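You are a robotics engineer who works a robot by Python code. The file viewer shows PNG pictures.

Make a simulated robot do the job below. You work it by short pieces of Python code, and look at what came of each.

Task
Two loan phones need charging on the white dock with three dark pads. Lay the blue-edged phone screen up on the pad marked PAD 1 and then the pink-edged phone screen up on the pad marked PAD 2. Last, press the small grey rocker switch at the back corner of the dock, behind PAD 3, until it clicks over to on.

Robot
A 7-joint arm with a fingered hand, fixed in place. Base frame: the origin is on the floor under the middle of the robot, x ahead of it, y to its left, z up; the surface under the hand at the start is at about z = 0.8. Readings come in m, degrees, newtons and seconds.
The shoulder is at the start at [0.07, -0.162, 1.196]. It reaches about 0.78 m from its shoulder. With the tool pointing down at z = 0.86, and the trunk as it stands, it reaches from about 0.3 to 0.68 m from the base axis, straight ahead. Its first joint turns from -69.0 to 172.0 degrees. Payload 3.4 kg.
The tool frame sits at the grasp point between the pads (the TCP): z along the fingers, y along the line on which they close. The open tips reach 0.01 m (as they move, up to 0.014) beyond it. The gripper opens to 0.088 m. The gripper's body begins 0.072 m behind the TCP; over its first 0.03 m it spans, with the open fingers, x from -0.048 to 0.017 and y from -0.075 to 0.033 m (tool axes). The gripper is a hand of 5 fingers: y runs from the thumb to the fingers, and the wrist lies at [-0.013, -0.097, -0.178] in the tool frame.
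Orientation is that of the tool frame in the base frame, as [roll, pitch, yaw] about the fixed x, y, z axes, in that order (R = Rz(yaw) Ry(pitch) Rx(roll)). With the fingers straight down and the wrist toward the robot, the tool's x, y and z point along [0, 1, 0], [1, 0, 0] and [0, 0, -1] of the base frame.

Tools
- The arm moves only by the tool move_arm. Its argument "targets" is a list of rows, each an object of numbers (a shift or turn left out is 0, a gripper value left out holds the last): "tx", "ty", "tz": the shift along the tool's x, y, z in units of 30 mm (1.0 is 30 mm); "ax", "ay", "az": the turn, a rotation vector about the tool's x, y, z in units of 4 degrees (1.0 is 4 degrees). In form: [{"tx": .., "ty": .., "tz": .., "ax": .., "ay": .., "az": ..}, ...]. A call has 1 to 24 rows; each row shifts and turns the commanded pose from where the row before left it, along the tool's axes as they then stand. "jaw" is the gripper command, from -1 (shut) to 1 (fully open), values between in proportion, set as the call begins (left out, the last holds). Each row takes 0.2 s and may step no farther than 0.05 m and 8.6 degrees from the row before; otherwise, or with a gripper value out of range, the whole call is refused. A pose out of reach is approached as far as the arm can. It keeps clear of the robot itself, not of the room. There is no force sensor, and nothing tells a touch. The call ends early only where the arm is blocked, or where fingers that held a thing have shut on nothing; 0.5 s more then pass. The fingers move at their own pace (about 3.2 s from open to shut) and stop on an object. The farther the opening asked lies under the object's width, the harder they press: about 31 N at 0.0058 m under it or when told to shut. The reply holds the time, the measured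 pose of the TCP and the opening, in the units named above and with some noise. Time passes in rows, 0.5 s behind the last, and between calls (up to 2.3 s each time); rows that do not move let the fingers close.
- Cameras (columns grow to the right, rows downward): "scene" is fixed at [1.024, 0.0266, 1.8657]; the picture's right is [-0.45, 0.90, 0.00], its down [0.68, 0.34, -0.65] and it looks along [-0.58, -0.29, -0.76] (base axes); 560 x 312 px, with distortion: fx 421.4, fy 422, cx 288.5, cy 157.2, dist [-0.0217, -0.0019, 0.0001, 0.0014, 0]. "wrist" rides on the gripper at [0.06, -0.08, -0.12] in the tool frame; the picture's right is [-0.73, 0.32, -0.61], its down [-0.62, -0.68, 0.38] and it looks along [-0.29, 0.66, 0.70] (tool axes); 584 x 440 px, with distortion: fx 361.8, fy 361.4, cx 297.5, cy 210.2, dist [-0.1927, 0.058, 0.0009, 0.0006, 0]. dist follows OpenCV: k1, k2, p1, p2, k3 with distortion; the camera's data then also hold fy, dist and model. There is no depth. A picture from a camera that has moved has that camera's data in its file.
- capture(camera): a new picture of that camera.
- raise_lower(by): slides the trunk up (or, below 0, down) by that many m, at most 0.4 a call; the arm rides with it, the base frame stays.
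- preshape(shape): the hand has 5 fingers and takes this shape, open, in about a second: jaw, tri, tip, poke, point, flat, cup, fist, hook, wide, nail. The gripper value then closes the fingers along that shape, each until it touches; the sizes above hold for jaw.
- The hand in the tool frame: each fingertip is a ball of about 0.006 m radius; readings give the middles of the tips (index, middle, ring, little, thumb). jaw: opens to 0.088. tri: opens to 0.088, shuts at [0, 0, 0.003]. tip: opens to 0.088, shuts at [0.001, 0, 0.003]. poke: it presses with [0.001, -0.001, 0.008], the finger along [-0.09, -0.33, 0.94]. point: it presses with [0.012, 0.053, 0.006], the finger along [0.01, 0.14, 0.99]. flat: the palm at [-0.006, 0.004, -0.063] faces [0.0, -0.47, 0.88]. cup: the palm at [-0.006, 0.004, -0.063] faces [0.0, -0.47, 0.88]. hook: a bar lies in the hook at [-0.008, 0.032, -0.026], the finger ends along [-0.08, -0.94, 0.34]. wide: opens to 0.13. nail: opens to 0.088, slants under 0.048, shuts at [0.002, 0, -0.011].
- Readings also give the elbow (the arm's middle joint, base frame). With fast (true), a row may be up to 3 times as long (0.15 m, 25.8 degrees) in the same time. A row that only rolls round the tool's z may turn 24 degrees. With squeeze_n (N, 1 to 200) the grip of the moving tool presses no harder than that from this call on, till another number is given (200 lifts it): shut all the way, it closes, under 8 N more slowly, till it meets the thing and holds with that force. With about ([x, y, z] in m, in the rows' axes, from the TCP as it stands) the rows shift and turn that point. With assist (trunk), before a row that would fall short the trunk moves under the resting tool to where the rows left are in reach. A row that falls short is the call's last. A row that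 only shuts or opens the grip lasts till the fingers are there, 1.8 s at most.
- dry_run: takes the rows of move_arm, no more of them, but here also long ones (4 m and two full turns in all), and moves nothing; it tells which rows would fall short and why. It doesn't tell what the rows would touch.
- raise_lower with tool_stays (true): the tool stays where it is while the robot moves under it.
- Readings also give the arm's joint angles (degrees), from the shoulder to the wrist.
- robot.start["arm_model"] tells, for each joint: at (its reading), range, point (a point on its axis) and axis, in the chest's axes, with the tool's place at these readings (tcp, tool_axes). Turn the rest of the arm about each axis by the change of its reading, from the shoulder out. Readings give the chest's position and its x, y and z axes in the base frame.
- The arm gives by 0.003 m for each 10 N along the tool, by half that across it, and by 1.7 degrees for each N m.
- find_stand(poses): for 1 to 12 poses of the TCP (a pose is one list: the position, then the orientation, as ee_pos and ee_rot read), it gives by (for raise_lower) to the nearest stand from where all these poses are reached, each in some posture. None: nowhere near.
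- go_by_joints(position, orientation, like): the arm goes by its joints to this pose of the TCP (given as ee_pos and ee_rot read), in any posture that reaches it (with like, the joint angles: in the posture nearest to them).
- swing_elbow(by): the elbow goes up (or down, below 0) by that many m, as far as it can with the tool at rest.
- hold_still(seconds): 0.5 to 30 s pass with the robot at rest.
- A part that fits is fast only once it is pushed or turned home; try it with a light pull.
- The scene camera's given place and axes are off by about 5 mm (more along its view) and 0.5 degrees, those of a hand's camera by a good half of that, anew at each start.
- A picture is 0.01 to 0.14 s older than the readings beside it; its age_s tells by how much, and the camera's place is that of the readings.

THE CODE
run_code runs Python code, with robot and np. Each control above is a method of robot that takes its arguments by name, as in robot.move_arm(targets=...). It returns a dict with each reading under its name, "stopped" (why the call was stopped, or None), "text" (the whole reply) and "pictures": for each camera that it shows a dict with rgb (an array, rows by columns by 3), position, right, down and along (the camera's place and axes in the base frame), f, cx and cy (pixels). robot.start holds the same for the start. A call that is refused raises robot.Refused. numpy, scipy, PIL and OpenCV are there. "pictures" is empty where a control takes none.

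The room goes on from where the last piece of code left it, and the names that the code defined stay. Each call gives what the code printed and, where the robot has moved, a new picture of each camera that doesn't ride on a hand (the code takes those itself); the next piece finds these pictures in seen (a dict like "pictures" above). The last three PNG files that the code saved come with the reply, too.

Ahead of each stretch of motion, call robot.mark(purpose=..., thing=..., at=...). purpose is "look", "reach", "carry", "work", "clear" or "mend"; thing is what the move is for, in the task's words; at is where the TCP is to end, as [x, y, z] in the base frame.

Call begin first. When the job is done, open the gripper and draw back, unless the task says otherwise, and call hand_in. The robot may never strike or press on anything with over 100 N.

Request:
begin()

```text
The code runs in /workdir/runs/start0.
t: 0.0
ee_pos: [0.4259, -0.3449, 1.0921]
ee_rot: [-180.0, -0.1, 90.1]
grip_width: 0.0879
shape: jaw
fingertips: [[0.0049, 0.0486, 0.0019], [-0.0091, 0.0502, 0.0025], [-0.0229, 0.0498, 0.0004], [-0.0354, 0.0482, -0.0159], [0.0004, -0.0503, 0.0013]]
joint angles: [43.3, 88.2, -26.1, 121.5, -102.2, 74.1, -146.5]
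elbow: [0.1034, -0.4688, 1.1983]
trunk travel left (down, up): [-0.682, 0.258]
chest position: [0.0004, -0.0029, 1.1966]
chest axes: [[1.0, 0.0, -0.0001], [0.0, 1.0, 0.0024], [0.0001, -0.0024, 1.0]]
at 0 s; pictures: scene
```

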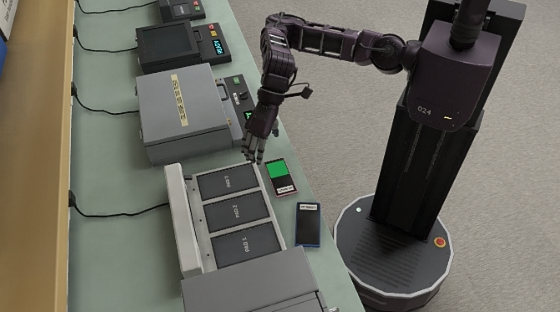

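```python
import numpy as np, cv2
from PIL import Image
print(robot.start.keys())
for k,v in robot.start.items():
    if k not in ('pictures','text'): print(k, v)
s=robot.capture(camera='scene'); print(s['text'])
w=robot.capture(camera='wrist'); print(w['text'])
S=s['pictures']['scene']; W=w['pictures']['wrist']
for P in (S,W): print({k:v for k,v in P.items() if k!='rgb'})
Image.fromarray(S['rgb']).resize((1680,936),Image.LANCZOS).save('s.png')
Image.fromarray(W['rgb']).resize((1168,880),Image.LANCZOS).save('w.png')
Image.fromarray(S['rgb'][130:300,150:350]).resize((1400,1190),Image.BICUBIC).save('s2.png')
```

```text
dict_keys(['stopped', 'text', 't', 'ee_pos', 'ee_rot', 'grip_width', 'shape', 'fingertips', 'joint angles', 'elbow', 'trunk travel left (down, up)', 'chest position', 'chest axes', 'pictures', 'arm_model'])
stopped None
t 0.0
ee_pos [0.4259, -0.3449, 1.0921]
ee_rot [-180.0, -0.1, 90.1]
grip_width 0.0879
shape jaw
fingertips [[0.0049, 0.0486, 0.0019], [-0.0091, 0.0502, 0.0025], [-0.0229, 0.0498, 0.0004], [-0.0354, 0.0482, -0.0159], [0.0004, -0.0503, 0.0013]]
joint angles [43.3, 88.2, -26.1, 121.5, -102.2, 74.1, -146.5]
elbow [0.1034, -0.4688, 1.1983]
trunk travel left (down, up) [-0.682, 0.258]
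chest position [0.0004, -0.0029, 1.1966]
chest axes [[1.0, 0.0, -0.0001], [0.0, 1.0, 0.0024], [0.0001, -0.0024, 1.0]]
arm_model {'at': [43.25, 88.21, -26.09, 121.46, -102.17, 74.11, -146.45], 'range': [[-66.0, 170.0], [-23.0, 147.0], [-147.0, 147.0], [2.0, 144.0], [-164.0, 164.0], [-81.0, 81.0], [-172.0, 172.0]], 'point': [[0.0699, -0.0922, 0.0002], [0.0699, -0.1588, 0.0004], [0.0719, -0.2514, -0.0015], [0.1037, -0.4672, 0.0025], [0.1856, -0.4467, 0.0284], [0.3283, -0.3519, 0.075], [0.3614, -0.3519, 0.031]], 'axis': [[0.0, -1.0, 0.0024], [-0.7283, -0.0016, -0.6852], [0.0214, -0.9996, -0.0203], [-0.2948, -0.0257, 0.9552], [0.8038, 0.5339, 0.2625], [-0.443, 0.8316, -0.335], [0.602, -0.0009, -0.7985]], 'slides': [False, False, False, False, False, False, False], 'tcp': [0.4252, -0.3396, -0.1029], 'tool_axes': [[-0.0021, 1.0, -0.0028], [1.0, 0.0021, 0.0002], [0.0002, -0.0028, -1.0]]}
taken
taken
{'position': array([1.024 , 0.0266, 1.8657]), 'right': array([-0.4452,  0.8954,  0.    ]), 'down': array([ 0.6822,  0.3392, -0.6477]), 'along': array([-0.58  , -0.2884, -0.7619]), 'f': 421.4, 'cx': 288.5, 'cy': 157.2, 'fy': 422.0, 'dist': array([-0.0217, -0.0019,  0.0001,  0.0014,  0.    ]), 'model': 'radial', 'age_s': 0.023}
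{'position': array([ 0.3443, -0.2859,  1.2112]), 'right': array([ 0.3242, -0.7262,  0.6062]), 'down': array([-0.6788, -0.6249, -0.3856]), 'along': array([ 0.6588, -0.2864, -0.6957]), 'f': 361.8, 'cx': 297.5, 'cy': 210.2, 'fy': 361.4, 'dist': array([-0.1927,  0.058 ,  0.0009,  0.0006,  0.    ]), 'model': 'radial', 'age_s': 0.041}
at 0 s; pictures: s.png, w.png, s2.png
```

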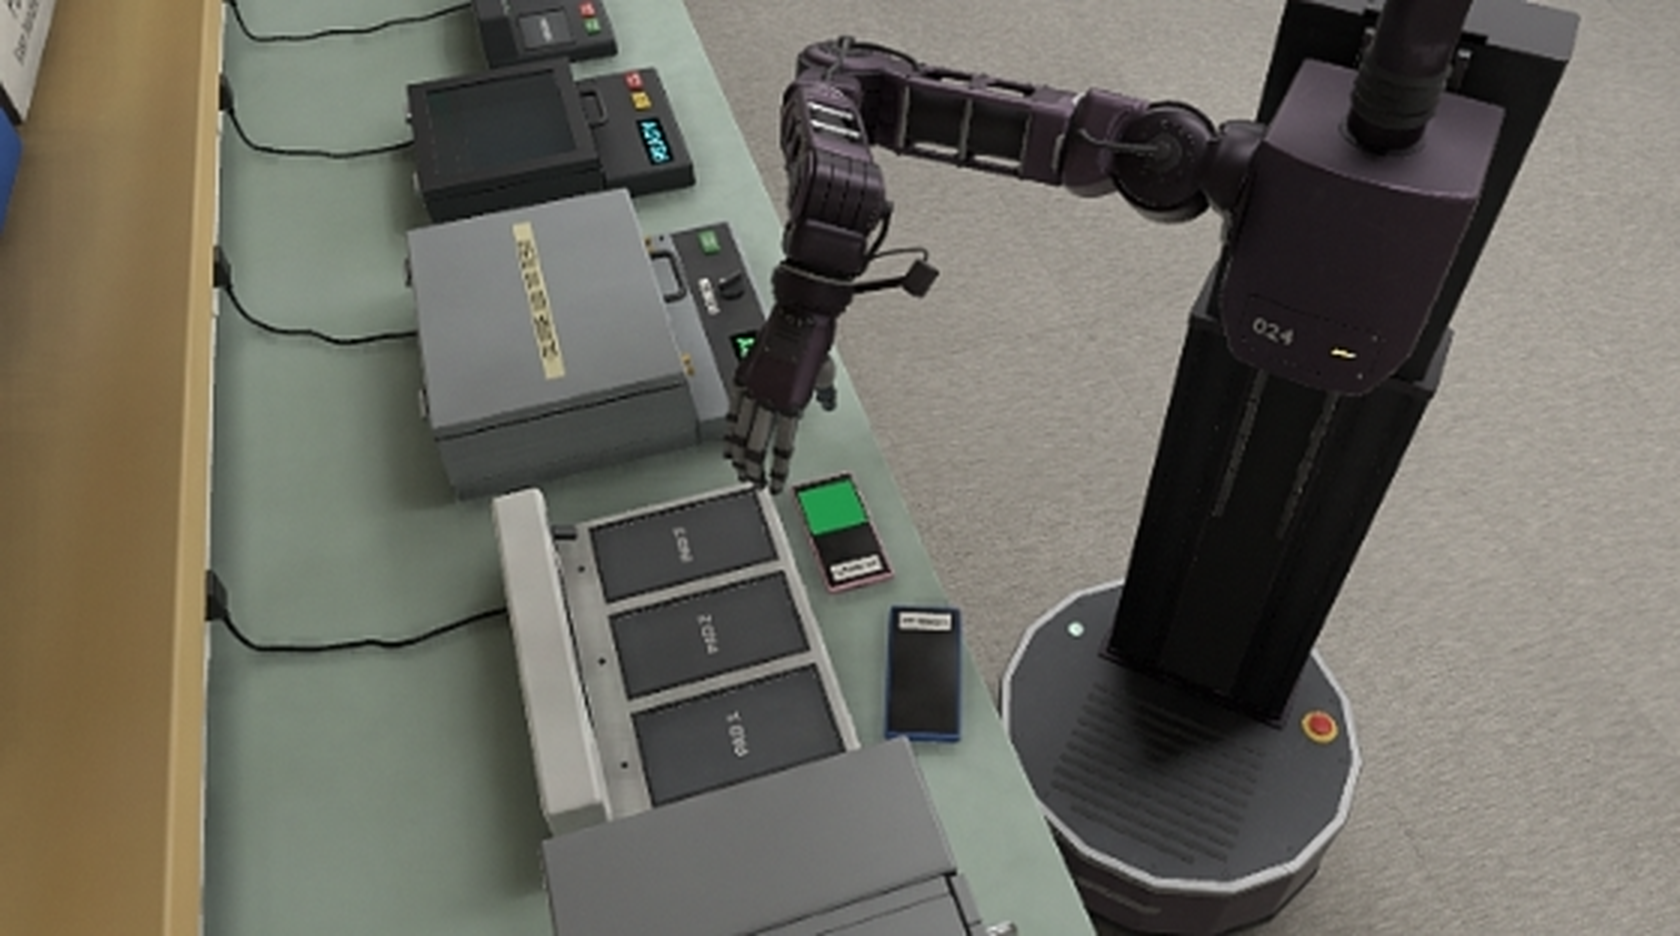

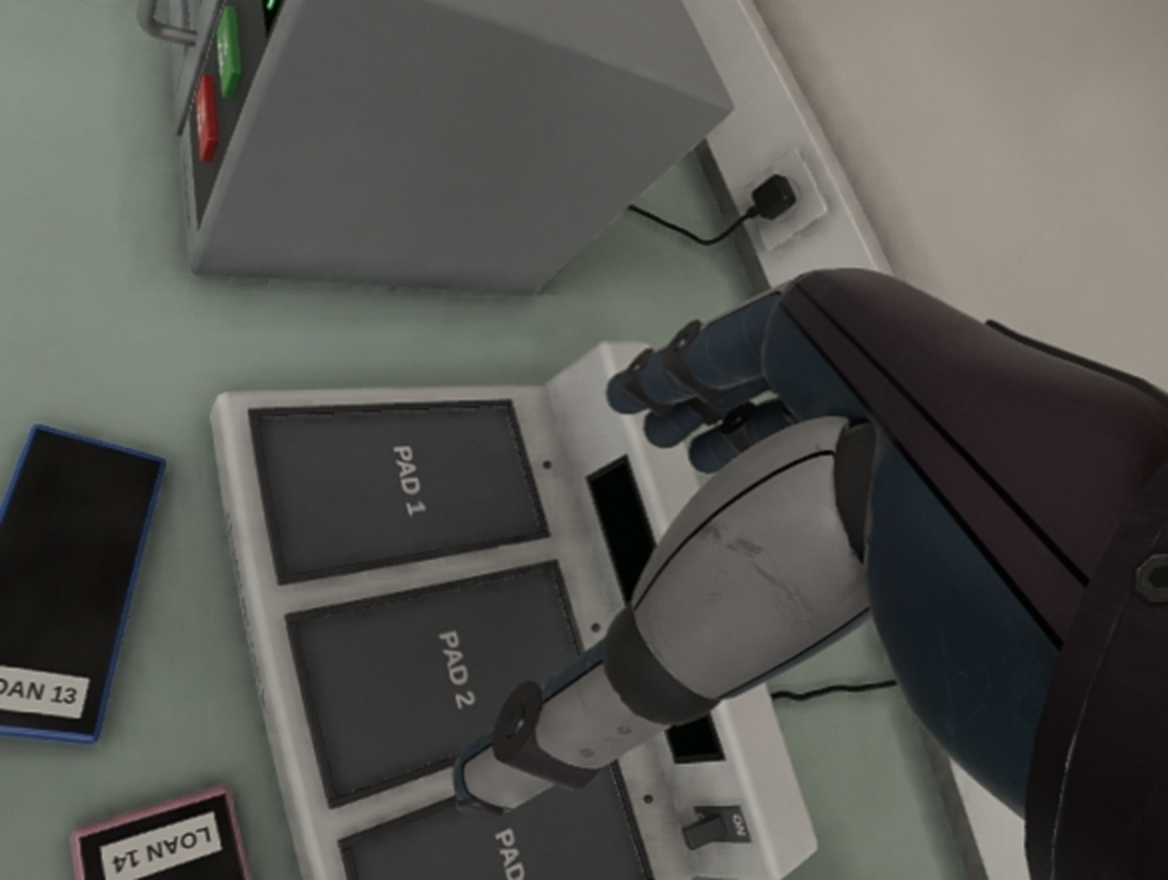

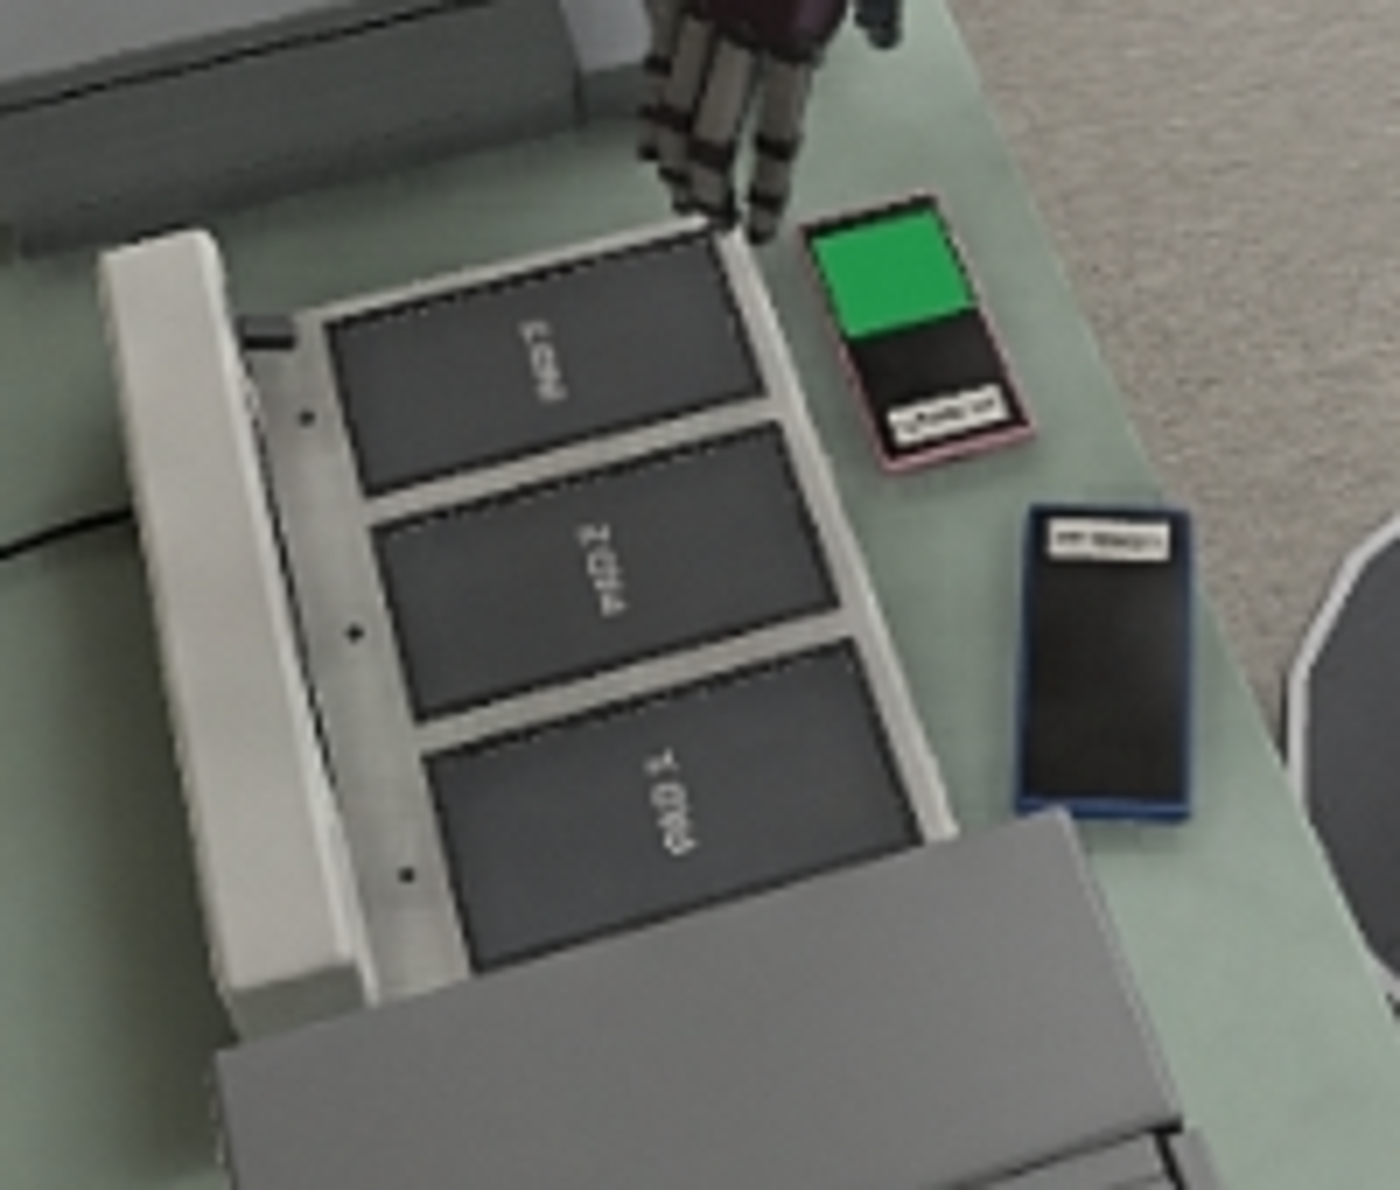

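```python
from scipy.spatial.transform import Rotation as Rot
from PIL import ImageDraw
def cap(cam,n=8):
    Ps=[robot.capture(camera=cam)['pictures'][cam] for i in range(n)]
    P=dict(Ps[-1]); P['rgb']=np.mean([p['rgb'].astype(float) for p in Ps],0)
    for k in ('position','right','down','along'): P[k]=np.mean([p[k] for p in Ps],0)
    return P
def KK(P): return np.array([[P['f'],0,P['cx']],[0,P['fy'],P['cy']],[0,0,1.]])
def RR(P):
    M=np.array([P['right'],P['down'],P['along']]).T
    u,_,vt=np.linalg.svd(M); return u@vt
def ray(P,uv):
    n=cv2.undistortPointsIter(np.array([[uv]],float),KK(P),np.array(P['dist']),None,None,(3,100,1e-9))[0,0]
    d=RR(P)@np.array([n[0],n[1],1]); return np.array(P['position']),d/np.linalg.norm(d)
def onz(P,uv,z):
    o,d=ray(P,uv); return o+d*(z-o[2])/d[2]
def proj(P,X):
    X=np.atleast_2d(np.array(X,float)); c=(X-P['position'])@RR(P)
    return cv2.projectPoints(c,np.zeros(3),np.zeros(3),KK(P),np.array(P['dist']))[0][:,0]
def tri(obs):
    A=np.zeros((3,3));b=np.zeros(3);rs=[ray(P,uv) for P,uv in obs]
    for o,d in rs:
        M=np.eye(3)-np.outer(d,d);A+=M;b+=M@o
    X=np.linalg.solve(A,b)
    return X,[np.linalg.norm(np.cross(X-o,d)) for o,d in rs]
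def zoom(P,x0,y0,x1,y1,name,k=None,pts=None,gain=1.0,lines=None,step=10,gamma=1):
    if k is None: k=int(1300/max(x1-x0,(y1-y0)*1.1))
    a=np.clip(255*(P['rgb'][y0:y1,x0:x1]/255.)**gamma*gain,0,255).astype(np.uint8)
    im=Image.fromarray(a).resize(((x1-x0)*k,(y1-y0)*k),Image.BICUBIC); d=ImageDraw.Draw(im)
    for x in range((x0//step+1)*step,x1,step):
        X=(x-x0+.5)*k; d.line([X,0,X,8],fill='yellow'); d.text((X-8,9),str(x),fill='yellow')
    for y in range((y0//step+1)*step,y1,step):
        Y=(y-y0+.5)*k; d.line([0,Y,8,Y],fill='yellow'); d.text((10,Y-5),str(y),fill='yellow')
    if pts is not None:
        for u,v in pts:
            X=(u-x0+.5)*k;Y=(v-y0+.5)*k; d.line([X-5,Y,X+5,Y],fill='red'); d.line([X,Y-5,X,Y+5],fill='red')
    if lines is not None:
        for L in lines:
            d.line([((u-x0+.5)*k,(v-y0+.5)*k) for u,v in L],fill='yellow')
    im.save(name); print(name,'origin',x0,y0,'k',k)
np.set_printoptions(precision=4,suppress=True)
S0=cap('scene',12); W0=cap('wrist',12)
print(np.abs(S0['rgb']-S['rgb']).mean())
zoom(S0,250,150,330,255,'a.png',k=10,gamma=.7)
zoom(W0,0,160,300,440,'b.png',k=4,gamma=.7)
zoom(S0,160,155,295,285,'c.png',k=9,gamma=.7)
```

```text
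0.6344501996845747
a.png origin 250 150 k 10
b.png origin 0 160 k 4
c.png origin 160 155 k 9
at 0 s; pictures: a.png, b.png, c.png
```

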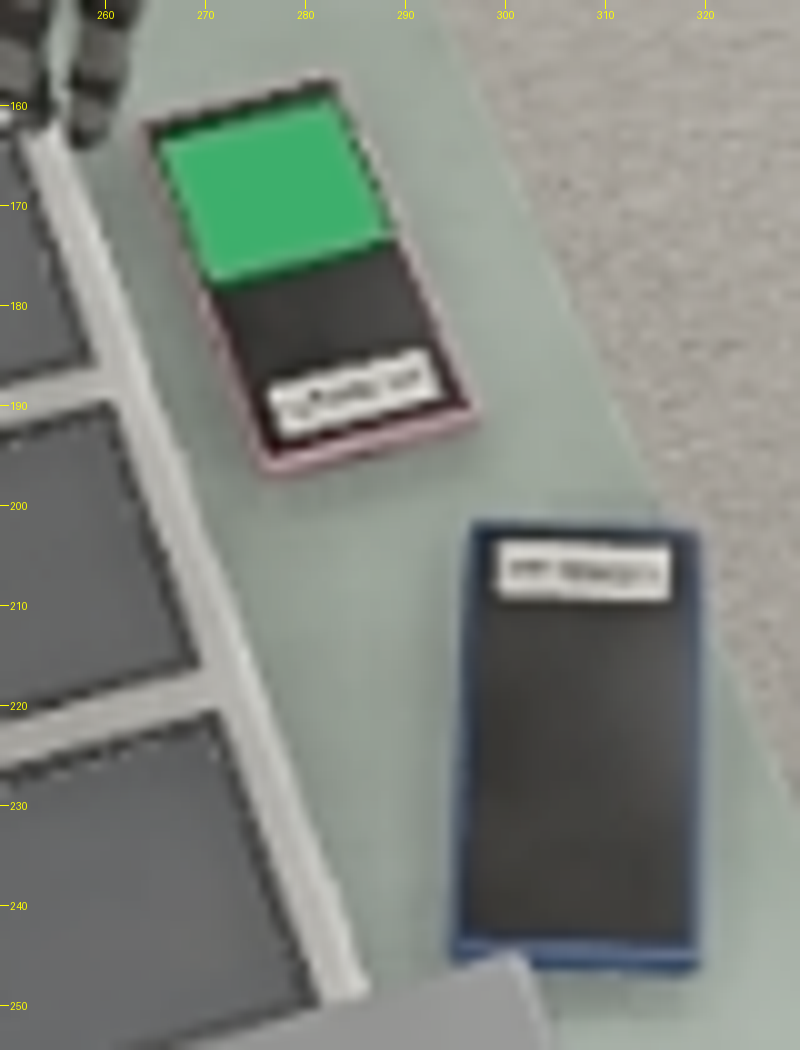

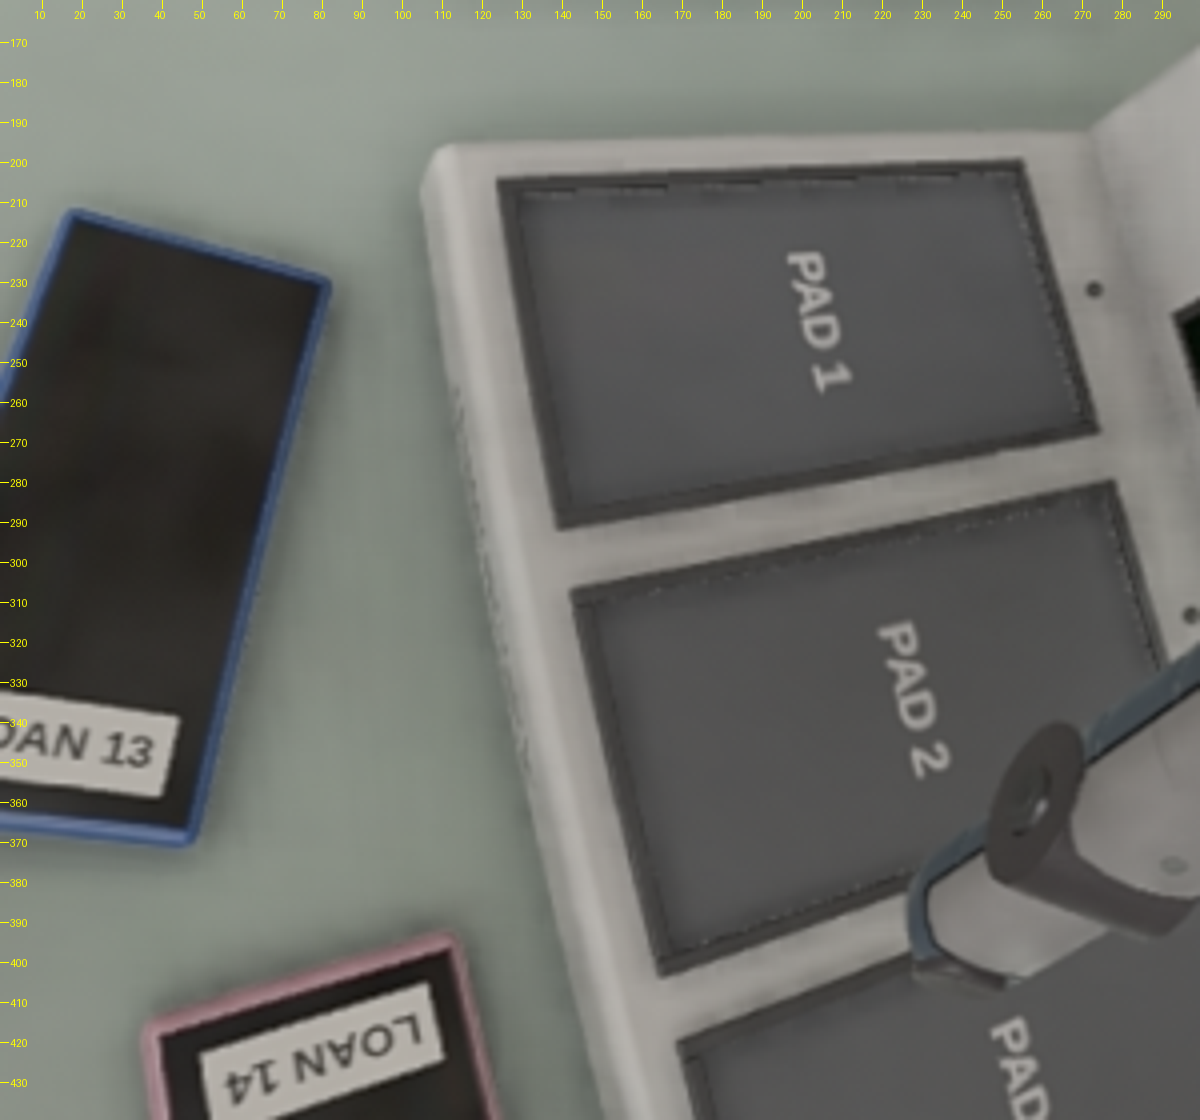

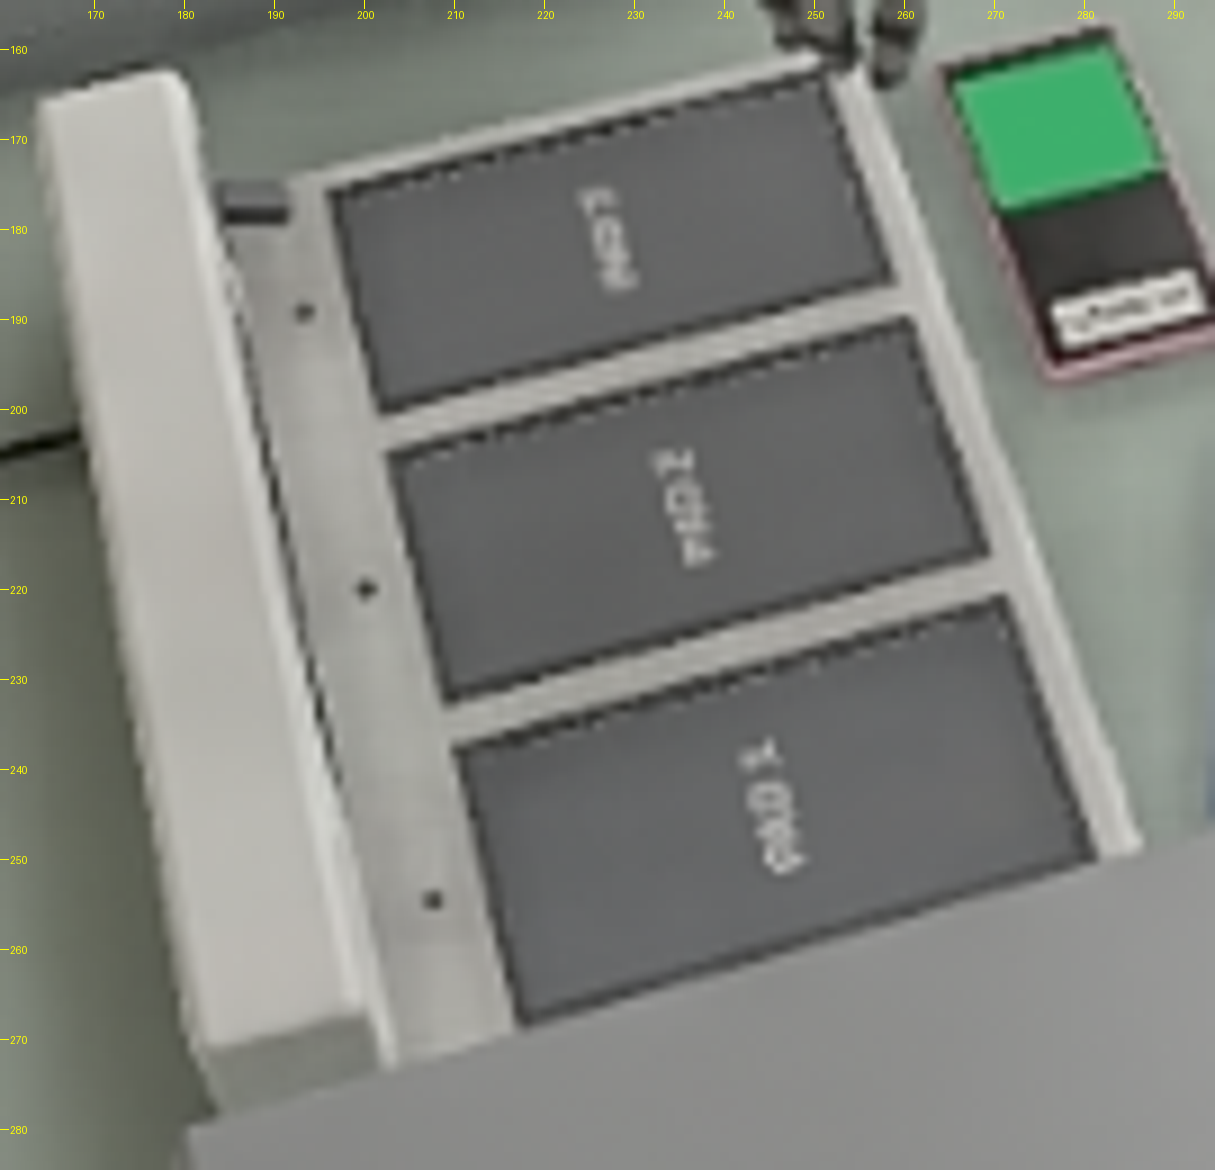

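```python
def z2(x0,y0,k): return lambda X,Y:(X/k+x0-.5,Y/k+y0-.5)
a=z2(250,150,10);b=z2(0,160,4);c=z2(160,155,9)
pairs={
'led1':(c(433,901),b(1094,289)),
'led2':(c(366,589),b(1191,615)),
'led3':(c(304,312),(648/2-.5,799/2-.5)),
'p1 front right':(c(1008,593),b(557,530)),
'p1 back right':(c(450,746),b(1101,433)),
'p2 front left':(c(992,555),b(570,591)),
'p2 back left':(c(446,706),b(1115,479)),
'p2 front right':(c(913,314),b(661,977)),
'p3 front left':(c(897,283),b(677,1042)),
'blue label':(a(497,541),b(161,797)),
'blue label2':(a(497,598),b(180,717)),
'blue c1':(a(470,520),b(196,836)),
'blue c2':(a(450,948),b(331,281)),
'blue c3':(a(701,953),b(70,209)),
'pink lab1':(a(281,440),b(428,984)),
'pink lab2':(a(443,397),b(200,1053)),
}
for k,(p,q) in pairs.items():
    X,e=tri([(S0,p),(W0,q)]);print(k,X,np.round(e,4))
zoom(W0,290,340,420,440,'a.png',k=10,gamma=.7)
zoom(W0,60,0,400,220,'b.png',k=4,gamma=.7)
zoom(S0,160,230,360,312,'c.png',k=7,gamma=.7)
```

```text
led1 [ 0.6411 -0.4158  0.8298] [0.0074 0.0074]
led2 [ 0.5589 -0.4949  0.8333] [0.0082 0.0082]
led3 [ 0.4782 -0.5727  0.8377] [0.0083 0.0083]
p1 front right [ 0.468  -0.3139  0.8244] [0.0086 0.0086]
p1 back right [ 0.5948 -0.4399  0.8316] [0.0078 0.0078]
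p2 front left [ 0.4569 -0.3257  0.8235] [0.0087 0.0087]
p2 back left [ 0.5833 -0.4498  0.8322] [0.0089 0.0089]
p2 front right [ 0.3867 -0.3936  0.8304] [0.0098 0.0098]
p3 front left [ 0.3757 -0.4059  0.8276] [0.0098 0.0098]
blue label [ 0.3642 -0.2744  0.7958] [0.0084 0.0084]
blue label2 [ 0.3816 -0.2662  0.7937] [0.0086 0.0086]
blue c1 [ 0.3609 -0.2859  0.7959] [0.009 0.009]
blue c2 [ 0.4955 -0.2257  0.7973] [0.0075 0.0075]
blue c3 [ 0.4663 -0.1614  0.7964] [0.008 0.008]
pink lab1 [ 0.3599 -0.3516  0.7988] [0.0095 0.0095]
pink lab2 [ 0.3223 -0.3148  0.7953] [0.01 0.01]
a.png origin 290 340 k 10
b.png origin 60 0 k 4
c.png origin 160 230 k 7
at 0 s; pictures: a.png, b.png, c.png
```

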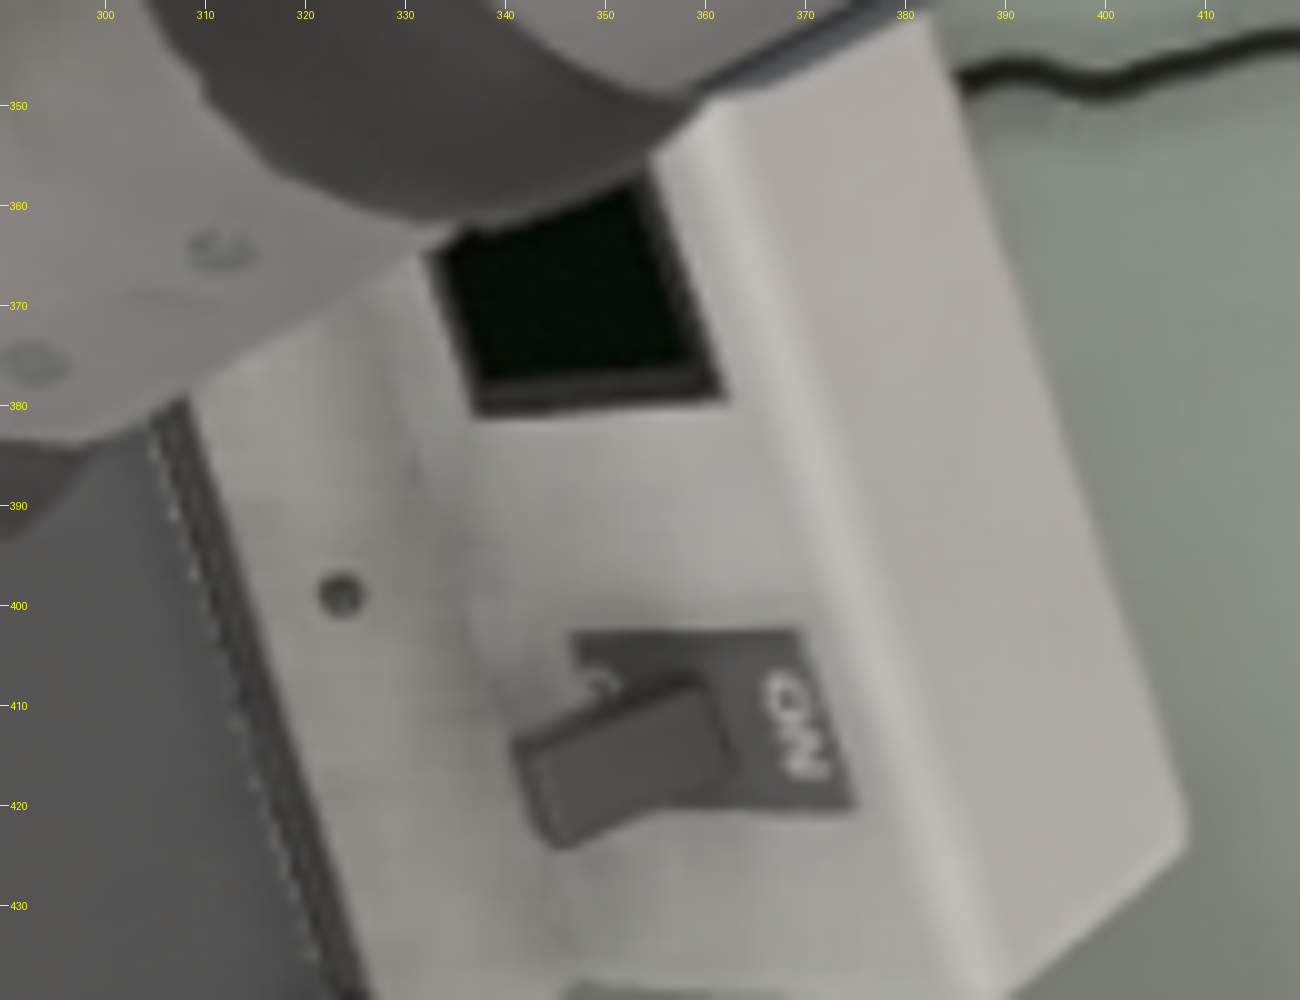

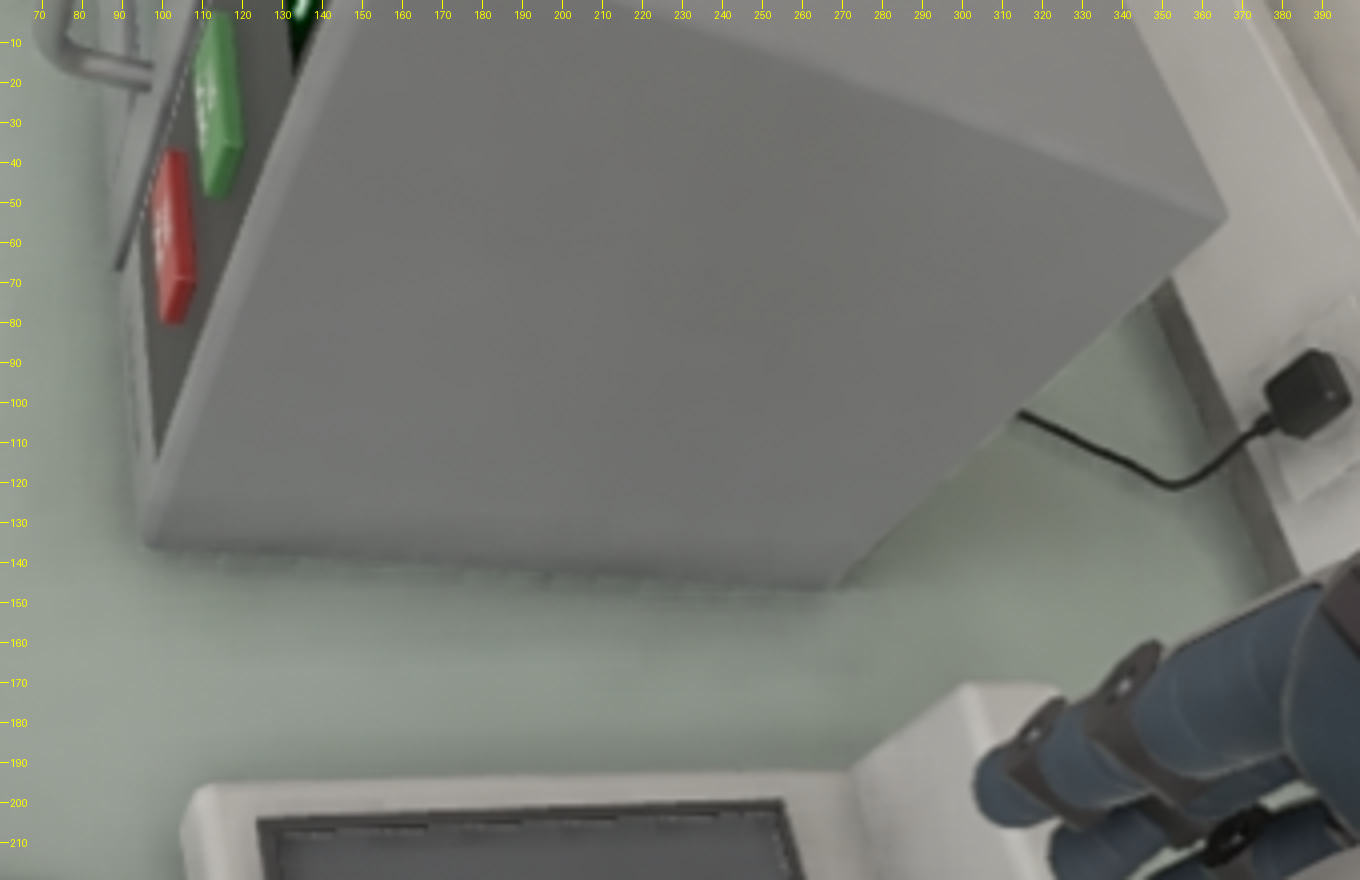

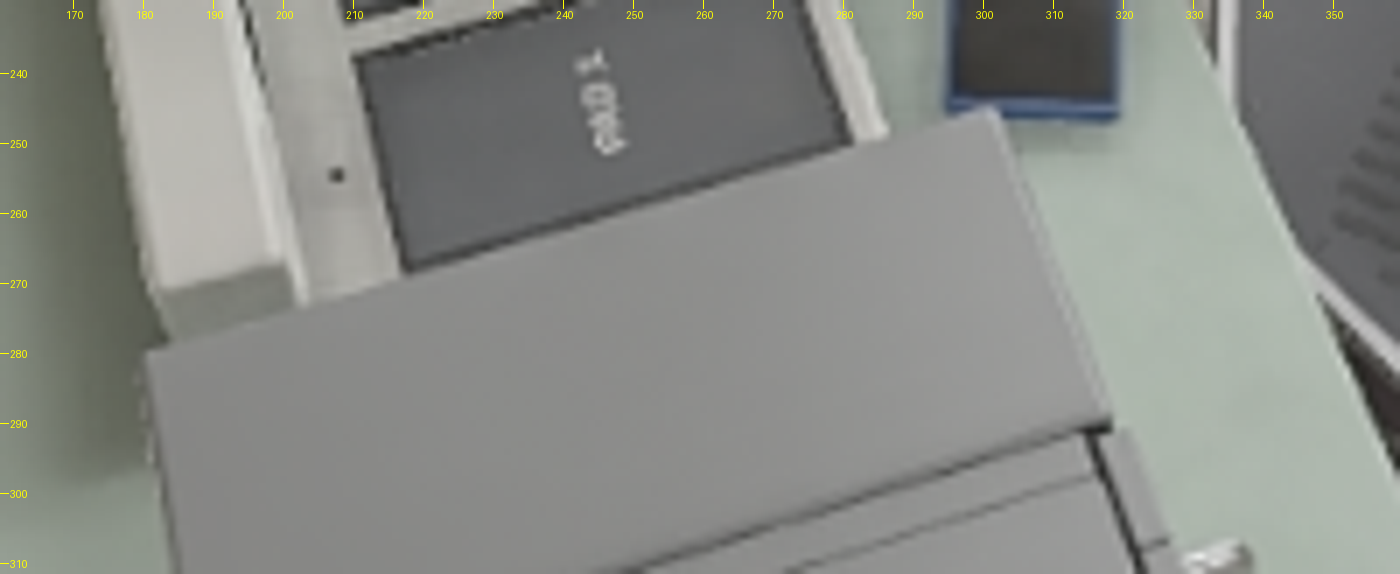

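```python
st=robot.start
def Rof(r): return Rot.from_euler('xyz',r['ee_rot'],degrees=True).as_matrix()
def Rdown(h):  # heading of tool y in base, deg
    h=np.radians(h); y=np.array([np.cos(h),np.sin(h),0]); z=np.array([0,0,-1.]); return np.array([np.cross(y,z),y,z]).T
def eul(R): return list(Rot.from_matrix(R).as_euler('xyz',degrees=True))
def rows_from(p,R,poses):
    rows=[]
    for p2,R2 in poses:
        t=R.T@(np.array(p2)-p)/0.03; a=np.degrees(Rot.from_matrix(R.T@R2).as_rotvec())/4
        rows.append(dict(tx=float(t[0]),ty=float(t[1]),tz=float(t[2]),ax=float(a[0]),ay=float(a[1]),az=float(a[2]))); p=np.array(p2,float);R=R2
    return rows
p0=np.array(st['ee_pos']);R0=Rof(st)
B=np.array([.4136,-.2237,.80]); P1=np.array([.5665,-.343,.845]); P2=np.array([.485,-.422,.845]); PK=np.array([.297,-.377,.80])
up=np.array([0,0,.1])
for name,seq in {
 'b114':[(B+up*2,Rdown(57)),(B+up,Rdown(114)),(B,Rdown(114)),(B+up,Rdown(114)),(P1+up*.5,Rdown(45)),(P1,Rdown(45))],
 'b-66':[(B+up,Rdown(-66)),(B,Rdown(-66)),(B+up,Rdown(-66)),(P1+up*.5,Rdown(45)),(P1,Rdown(45))],
 'b-66,-135':[(B+up,Rdown(-66)),(B,Rdown(-66)),(B+up,Rdown(-66)),(P1+up*.5,Rdown(-135)),(P1,Rdown(-135))],
 'p-46':[(PK+up,Rdown(-46)),(PK,Rdown(-46)),(PK+up,Rdown(-46)),(P2+up*.5,Rdown(45)),(P2,Rdown(45))],
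 'p-46,-135':[(PK+up,Rdown(-46)),(PK,Rdown(-46)),(PK+up,Rdown(-46)),(P2+up*.5,Rdown(-135)),(P2,Rdown(-135))],
 'p134':[(PK+up,Rdown(134)),(PK,Rdown(134)),(PK+up,Rdown(134)),(P2+up*.5,Rdown(45)),(P2,Rdown(45))],
}.items():
    r=robot.dry_run(targets=rows_from(p0,R0,seq)); print(name,r['text'],'\n')
print(r.keys())
```

```text
b114 would fall short: row 1, 2, 3, 4, 5, 6 (row 1: joint 7 at its end (1 is at the shoulder); short by 0.073 m and 27.0 degrees; another posture of the arm reaches the last pose; with assist the robot looks for a place from which the rows are in reach)
fingertips at the last pose, as now bent (base frame): [[0.597, -0.304, 0.843], [0.608, -0.313, 0.842], [0.618, -0.323, 0.845], [0.626, -0.333, 0.861], [0.531, -0.377, 0.844]] 

b-66 would fall short: row 4, 5 (row 4: joint 7 at its end (1 is at the shoulder); short by 0.042 m and 24.0 degrees; another posture of the arm reaches the last pose; with assist the robot looks for a place from which the rows are in reach)
fingertips at the last pose, as now bent (base frame): [[0.597, -0.304, 0.843], [0.608, -0.313, 0.842], [0.618, -0.323, 0.845], [0.626, -0.333, 0.861], [0.531, -0.377, 0.844]] 

b-66,-135 would fall short: row 4, 5 (row 4: joint 3, 6 at its end (1 is at the shoulder); short by 0.044 m and 16.0 degrees; no clear posture reaches the last pose from here; it does with the tool turned by [0.0, -30.0, 0.0] degrees about the base axes; with assist the robot looks for a place from which the rows are in reach)
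fingertips at the last pose, as now bent (base frame): [[0.535, -0.38, 0.843], [0.524, -0.371, 0.842], [0.515, -0.361, 0.845], [0.507, -0.35, 0.861], [0.601, -0.306, 0.844]] 

p-46 would fall short: row 2, 3, 4, 5 (row 2: joint 5 at its end (1 is at the shoulder); short by 0.065 m and 0.0 degrees; another posture of the arm reaches the last pose; with assist the robot looks for a place from which the rows are in reach)
fingertips at the last pose, as now bent (base frame): [[0.516, -0.383, 0.843], [0.526, -0.392, 0.842], [0.536, -0.402, 0.845], [0.544, -0.412, 0.861], [0.449, -0.456, 0.844]] 

p-46,-135 would fall short: row 2, 3, 4, 5 (row 2: joint 5 at its end (1 is at the shoulder); short by 0.065 m and 0.0 degrees; another posture of the arm reaches the last pose; with assist the robot looks for a place from which the rows are in reach)
fingertips at the last pose, as now bent (base frame): [[0.454, -0.459, 0.843], [0.443, -0.45, 0.842], [0.433, -0.44, 0.845], [0.425, -0.429, 0.861], [0.52, -0.385, 0.844]] 

p134 would fall short: row 1, 2, 3, 4, 5 (row 1: joint 7 at its end (1 is at the shoulder); short by 0.203 m and 116.0 degrees; another posture of the arm reaches the last pose; with assist the robot looks for a place from which the rows are in reach)
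fingertips at the last pose, as now bent (base frame): [[0.516, -0.383, 0.843], [0.526, -0.392, 0.842], [0.536, -0.402, 0.845], [0.544, -0.412, 0.861], [0.449, -0.456, 0.844]] 

dict_keys(['stopped', 'text', 'would fall short', 'fingertips at the last pose, as now bent (base frame)', 'pictures'])
at 0 s; pictures: scene
```

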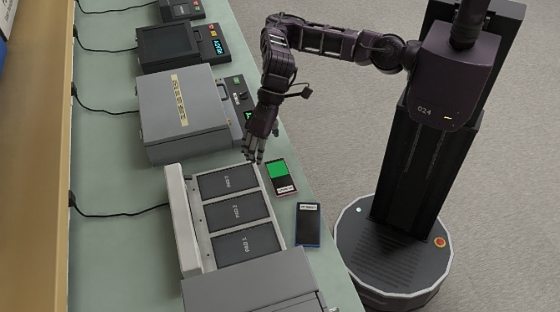

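```python
from scipy.optimize import least_squares
am=st['arm_model']; AT=np.array(am['at']);RG=np.array(am['range']);PT=np.array(am['point']);AX=np.array(am['axis']);AX/=np.linalg.norm(AX,axis=1)[:,None]
CP=np.array(st['chest position']);CA=np.array(st['chest axes']).T
TA=np.array(am['tool_axes']).T; u_,_,v_=np.linalg.svd(TA);TA=u_@v_
def rod(a,t):
    K=np.array([[0,-a[2],a[1]],[a[2],0,-a[0]],[-a[1],a[0],0]]);return np.eye(3)+np.sin(t)*K+(1-np.cos(t))*K@K
def fk(q,dz=0,full=False):
    R=np.eye(3);t=np.zeros(3);pts=[];axs=[]
    for i in range(7):
        pts.append(R@PT[i]+t);axs.append(R@AX[i])
        Ri=rod(AX[i],np.radians(q[i]-AT[i])); t=t+R@(PT[i]-Ri@PT[i]); R=R@Ri
    o=CP+[0,0,dz]
    p=CA@(R@np.array(am['tcp'])+t)+o
    if full: return p,CA@R@TA,np.array(pts)@CA.T+o,np.array(axs)@CA.T
    return p,CA@R@TA
def ik(p,R,q0,dz=0,it=60,lim=True):
    q=np.array(q0,float)
    for i in range(it):
        pp,Rr,pts,axs=fk(q,dz,True)
        e=np.r_[p-pp,0.3*Rot.from_matrix(R@Rr.T).as_rotvec()]
        if np.linalg.norm(e)<2e-4: return q,True
        J=np.r_[np.cross(axs,pp-pts).T,0.3*axs.T]
        dq=np.degrees(J.T@np.linalg.solve(J@J.T+1e-4*np.eye(6),e)); m=np.abs(dq).max()
        q+=dq*min(1,20/m)
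        if lim:q=np.clip(q,RG[:,0],RG[:,1])
    return q,False
def margin(q): return np.minimum(q-RG[:,0],RG[:,1]-q).min()
print(fk(AT,0,True)[2])
rng=np.random.default_rng(0)
def sols(p,R,dz=0,n=60):
    out=[]
    for i in range(n):
        q,ok=ik(p,R,rng.uniform(RG[:,0],RG[:,1]),dz)
        if ok: out.append(q)
    return out
np.set_printoptions(linewidth=200)
for nm,p,h in [('B',B,114),('B',B,-66),('P1',P1,45),('P1',P1,-135),('PK',PK,134),('PK',PK,-46),('P2',P2,45),('P2',P2,-135)]:
    o=sols(p,Rdown(h)); print(nm,h,len(o))
    groups={}
    for q in o: groups.setdefault((q[5]>0,q[6]>0),[]).append(q)
    for k,g in groups.items():
        g.sort(key=lambda q:-margin(q))
        for q in g[:2]: print('   ',np.round(q),round(margin(q)),'elbow',np.round(fk(q,0,True)[2][3],2))
```

```text
[[ 0.0703 -0.0951  1.1966]
 [ 0.0703 -0.1617  1.1966]
 [ 0.0723 -0.2543  1.1945]
 [ 0.1041 -0.4701  1.198 ]
 [ 0.186  -0.4497  1.2239]
 [ 0.3287 -0.355   1.2707]
 [ 0.3618 -0.3549  1.2267]]
B 114 23
    [ 92.  -2. 146.  80.  71.  73.  -2.] 1 elbow [ 0.38 -0.17  1.18]
    [ 92.  -1. 147.  80.  70.  72.  -1.] 0 elbow [ 0.38 -0.17  1.19]
    [  75.   52. -113.   80.  131.  -58. -109.] 23 elbow [ 0.27 -0.39  1.13]
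    [  88.   46. -137.   80.  150.  -50. -120.] 10 elbow [ 0.3  -0.37  1.17]
    [  81.   51. -123.   80.  -42.   55.   67.] 24 elbow [ 0.28 -0.39  1.15]
    [  72.   53. -109.   80.  -52.   60.   73.] 21 elbow [ 0.26 -0.39  1.13]
B -66 10
    [  93.   29. -146.  113. -128.   76.  -13.] 1 elbow [ 0.35 -0.3   1.19]
    [  93.   29. -147.  113. -127.   75.  -12.] 0 elbow [ 0.35 -0.3   1.19]
    [  88.   34. -138.  113.   49.  -81.  162.] 0 elbow [ 0.34 -0.32  1.17]
    [  93.   29. -147.  113.   53.  -75.  168.] 0 elbow [ 0.35 -0.3   1.19]
P1 45 20
    [ 66.  53. -86.  53. -57.  48. 116.] 33 elbow [ 0.26 -0.39  1.11]
    [ 64.  53. -80.  53. -62.  49. 117.] 32 elbow [ 0.26 -0.39  1.11]
    [ 71.  53. -95.  53. 130. -45. -67.] 34 elbow [ 0.27 -0.39  1.13]
    [ 71.  53. -96.  53. 131. -45. -67.] 33 elbow [ 0.27 -0.39  1.13]
P1 -135 0
PK 134 18
    [  67.   74. -107.   83.  -61.   75.   42.] 6 elbow [ 0.17 -0.45  1.14]
    [  64.   74. -103.   83.  -62.   76.   43.] 5 elbow [ 0.17 -0.45  1.14]
    [  82.   71. -129.   83.  126.  -70. -141.] 11 elbow [ 0.19 -0.45  1.16]
    [  74.   73. -116.   83.  122.  -73. -139.] 8 elbow [ 0.18 -0.45  1.15]
    [  81.    8.  127.   83. -112.  -81.  141.] 0 elbow [ 0.37 -0.23  1.13]
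    [  81.    8.  127.   83. -112.  -81.  141.] 0 elbow [ 0.37 -0.23  1.13]
    [ 86.  12. 133.  83.  61.  75. -36.] 6 elbow [ 0.37 -0.24  1.16]
    [ 91.  18. 143.  83.  50.  67. -30.] 4 elbow [ 0.36 -0.27  1.18]
PK -46 17
    [  79.   -6.  137.  127.   -8.  -69. -108.] 10 elbow [ 0.37 -0.15  1.12]
    [ 71. -13. 128. 127.  -8. -71. -95.] 10 elbow [ 0.35 -0.11  1.08]
    [  61.   85. -117.  127.    6.  -67.  127.] 14 elbow [ 0.11 -0.47  1.16]
    [  56.   85. -113.  127.    7.  -67.  126.] 14 elbow [ 0.11 -0.47  1.16]
P2 45 37
    [  76.   68. -110.   61.  -34.   44.   98.] 37 elbow [ 0.21 -0.44  1.15]
    [ 55.  68. -75.  61. -54.  51. 107.] 30 elbow [ 0.19 -0.44  1.12]
    [ 53.  68. -72.  61. 124. -51. -72.] 30 elbow [ 0.19 -0.44  1.12]
    [ 41.  65. -51.  61. 112. -57. -69.] 24 elbow [ 0.18 -0.43  1.1 ]
P2 -135 13
    [ 82.  -1. 118.  52.  38.  65. -77.] 16 elbow [ 0.37 -0.18  1.14]
    [ 76.  -3. 105.  52.  52.  70. -82.] 11 elbow [ 0.37 -0.17  1.12]
    [  69.   -4.   89.   52. -112.  -77.   94.] 4 elbow [ 0.36 -0.17  1.09]
    [  66.   -4.   80.   52. -104.  -81.   93.] 0 elbow [ 0.36 -0.17  1.07]
at 0 s; pictures: none, as the robot has not moved
```

```python
X,e=tri([(S0,(180.5,280)),(W0,(366.5,53))]);print('box top back',X,e, 'front',onz(S0,(301,245),X[2]),onz(S0,(318,291),X[2]))
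print('box bottom',onz(W0,(96,136),.787),onz(W0,(268,146),.787))
X,e=tri([(S0,(164,165.5)),(W0,(408,423))]);print('wall top back right',X,e)
X,e=tri([(S0,(199.5,266.5)),(W0,(301,170))]);print('wall top front left',X,e)
X,e=tri([(S0,(191,177)),(W0,(341.5,415))]);print('lever tip left',X,e)
X,e=tri([(S0,(190.5,174.5)),(W0,(345.5,424))]);print('lever tip right',X,e)
pre=B+[0,0,.12]
qg,ok=ik(B,Rdown(114),[70,53,-105,80,-55,60,75]);print(qg,ok)
qp,ok=ik(pre,Rdown(114),qg);print(qp,ok)
for q0 in ([60,53,-80,90,-70,70,80],[80,53,-110,90,-50,70,70],[95,45,-130,90,-40,70,60]):
    print(ik(pre,Rdown(114),q0))
for s in np.linspace(0,1,11):
    q=AT+(qp-AT)*s;p,R=fk(q);print(np.round(s,1),p,'z',R[:,2],'cam',p+R@[.06,-.08,-.12])
```

```text
box top back [ 0.7916 -0.3449  1.0364] [np.float64(0.004925149564140932), np.float64(0.004925149564141152)] front [ 0.6068 -0.1502  1.0364] [ 0.686  -0.0745  1.0364]
box bottom [ 0.6121 -0.1609  0.787 ] [ 0.817  -0.3579  0.787 ]
wall top back right [ 0.4809 -0.6585  0.9062] [np.float64(0.006572719259289785), np.float64(0.006572719259289548)]
wall top front left [ 0.7017 -0.388   0.895 ] [np.float64(0.006925010882383727), np.float64(0.006925010882383687)]
lever tip left [ 0.4613 -0.5838  0.869 ] [np.float64(0.005756829389467627), np.float64(0.005756829389467661)]
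lever tip right [ 0.4539 -0.5912  0.8701] [np.float64(0.006849306021109707), np.float64(0.0068493060211096005)]
[  70.1332   53.5514 -104.828    80.2165  -54.6268   61.182    73.8187] True
[  85.8037   61.4991 -103.8744   94.0654  -54.3713   70.6611   86.5962] True
(array([ 67.2959,  61.6347, -77.908 ,  94.0653, -63.8871,  79.4463,  92.0259]), True)
(array([  90.0223,   60.8814, -109.9007,   94.064 ,  -51.8664,   68.6836,   85.0123]), True)
(array([ 104.9754,   56.1036, -132.7219,   94.0641,  -39.9513,   61.0365,   76.8426]), True)
0.0 [ 0.4256 -0.3423  1.0928] z [ 0.0001 -0.0004 -1.    ] cam [ 0.3455 -0.2824  1.2128]
0.1 [ 0.4296 -0.3135  1.0707] z [-0.0631  0.3435 -0.937 ] cam [ 0.3815 -0.278   1.215 ]
0.2 [ 0.4368 -0.2877  1.0537] z [-0.0388  0.618  -0.7853] cam [ 0.4198 -0.2856  1.209 ]
0.3 [ 0.446  -0.2667  1.0383] z [ 0.0687  0.7868 -0.6134] cam [ 0.4543 -0.3014  1.1904]
0.4 [ 0.455  -0.2511  1.0214] z [ 0.2313  0.8416 -0.488 ] cam [ 0.4789 -0.3202  1.1594]
0.5 [ 0.4612 -0.2402  1.0018] z [ 0.4021  0.7956 -0.4531] cam [ 0.4892 -0.3373  1.1209]
0.6 [ 0.4624 -0.2331  0.98  ] z [ 0.5271  0.6735 -0.5182] cam [ 0.4837 -0.3493  1.0822]
0.7 [ 0.4572 -0.2289  0.9583] z [ 0.56    0.5038 -0.6577] cam [ 0.4647 -0.3543  1.0511]
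0.8 [ 0.4459 -0.2265  0.9395] z [ 0.4758  0.3152 -0.8211] cam [ 0.438  -0.3513  1.0331]
0.9 [ 0.4304 -0.2251  0.9262] z [ 0.2784  0.137  -0.9507] cam [ 0.411  -0.3401  1.0302]
1.0 [ 0.4136 -0.2237  0.92  ] z [ 0. -0. -1.] cam [ 0.3913 -0.3212  1.04  ]
at 0 s; pictures: none, as the robot has not moved
```

```python
robot.mark(purpose='reach',thing='blue-edged phone',at=[float(x) for x in B])
r=robot.go_by_joints(position=[float(x) for x in pre],orientation=[float(x) for x in eul(Rdown(114))],like=[90,60.9,-109.9,94,-51.9,68.7,85])
print(r['text'])
r1=r
W1=cap('wrist',8);S1=cap('scene',8)
zoom(W1,0,0,584,440,'a.png',k=2,gamma=.7,step=50)
zoom(S1,150,60,400,300,'b.png',k=5,gamma=.7)
```

```text
t: 5.1
ee_pos: [0.4128, -0.2237, 0.92]
ee_rot: [-180.0, -0.1, -155.8]
grip_width: 0.0879
shape: jaw
fingertips: [[0.0049, 0.0486, 0.0019], [-0.0091, 0.0502, 0.0025], [-0.0229, 0.0498, 0.0004], [-0.0354, 0.0482, -0.0159], [0.0004, -0.0503, 0.0013]]
joint angles: [91.8, 60.8, -111.0, 94.7, -51.4, 68.8, 85.7]
elbow: [0.246, -0.4176, 1.1867]
trunk travel left (down, up): [-0.682, 0.258]
chest position: [0.001, -0.0022, 1.1908]
chest axes: [[1.0, 0.0, -0.0006], [0.0, 1.0, 0.0021], [0.0006, -0.0021, 1.0]]
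a.png origin 0 0 k 2
b.png origin 150 60 k 5
at 5 s; pictures: scene, a.png, b.png
```

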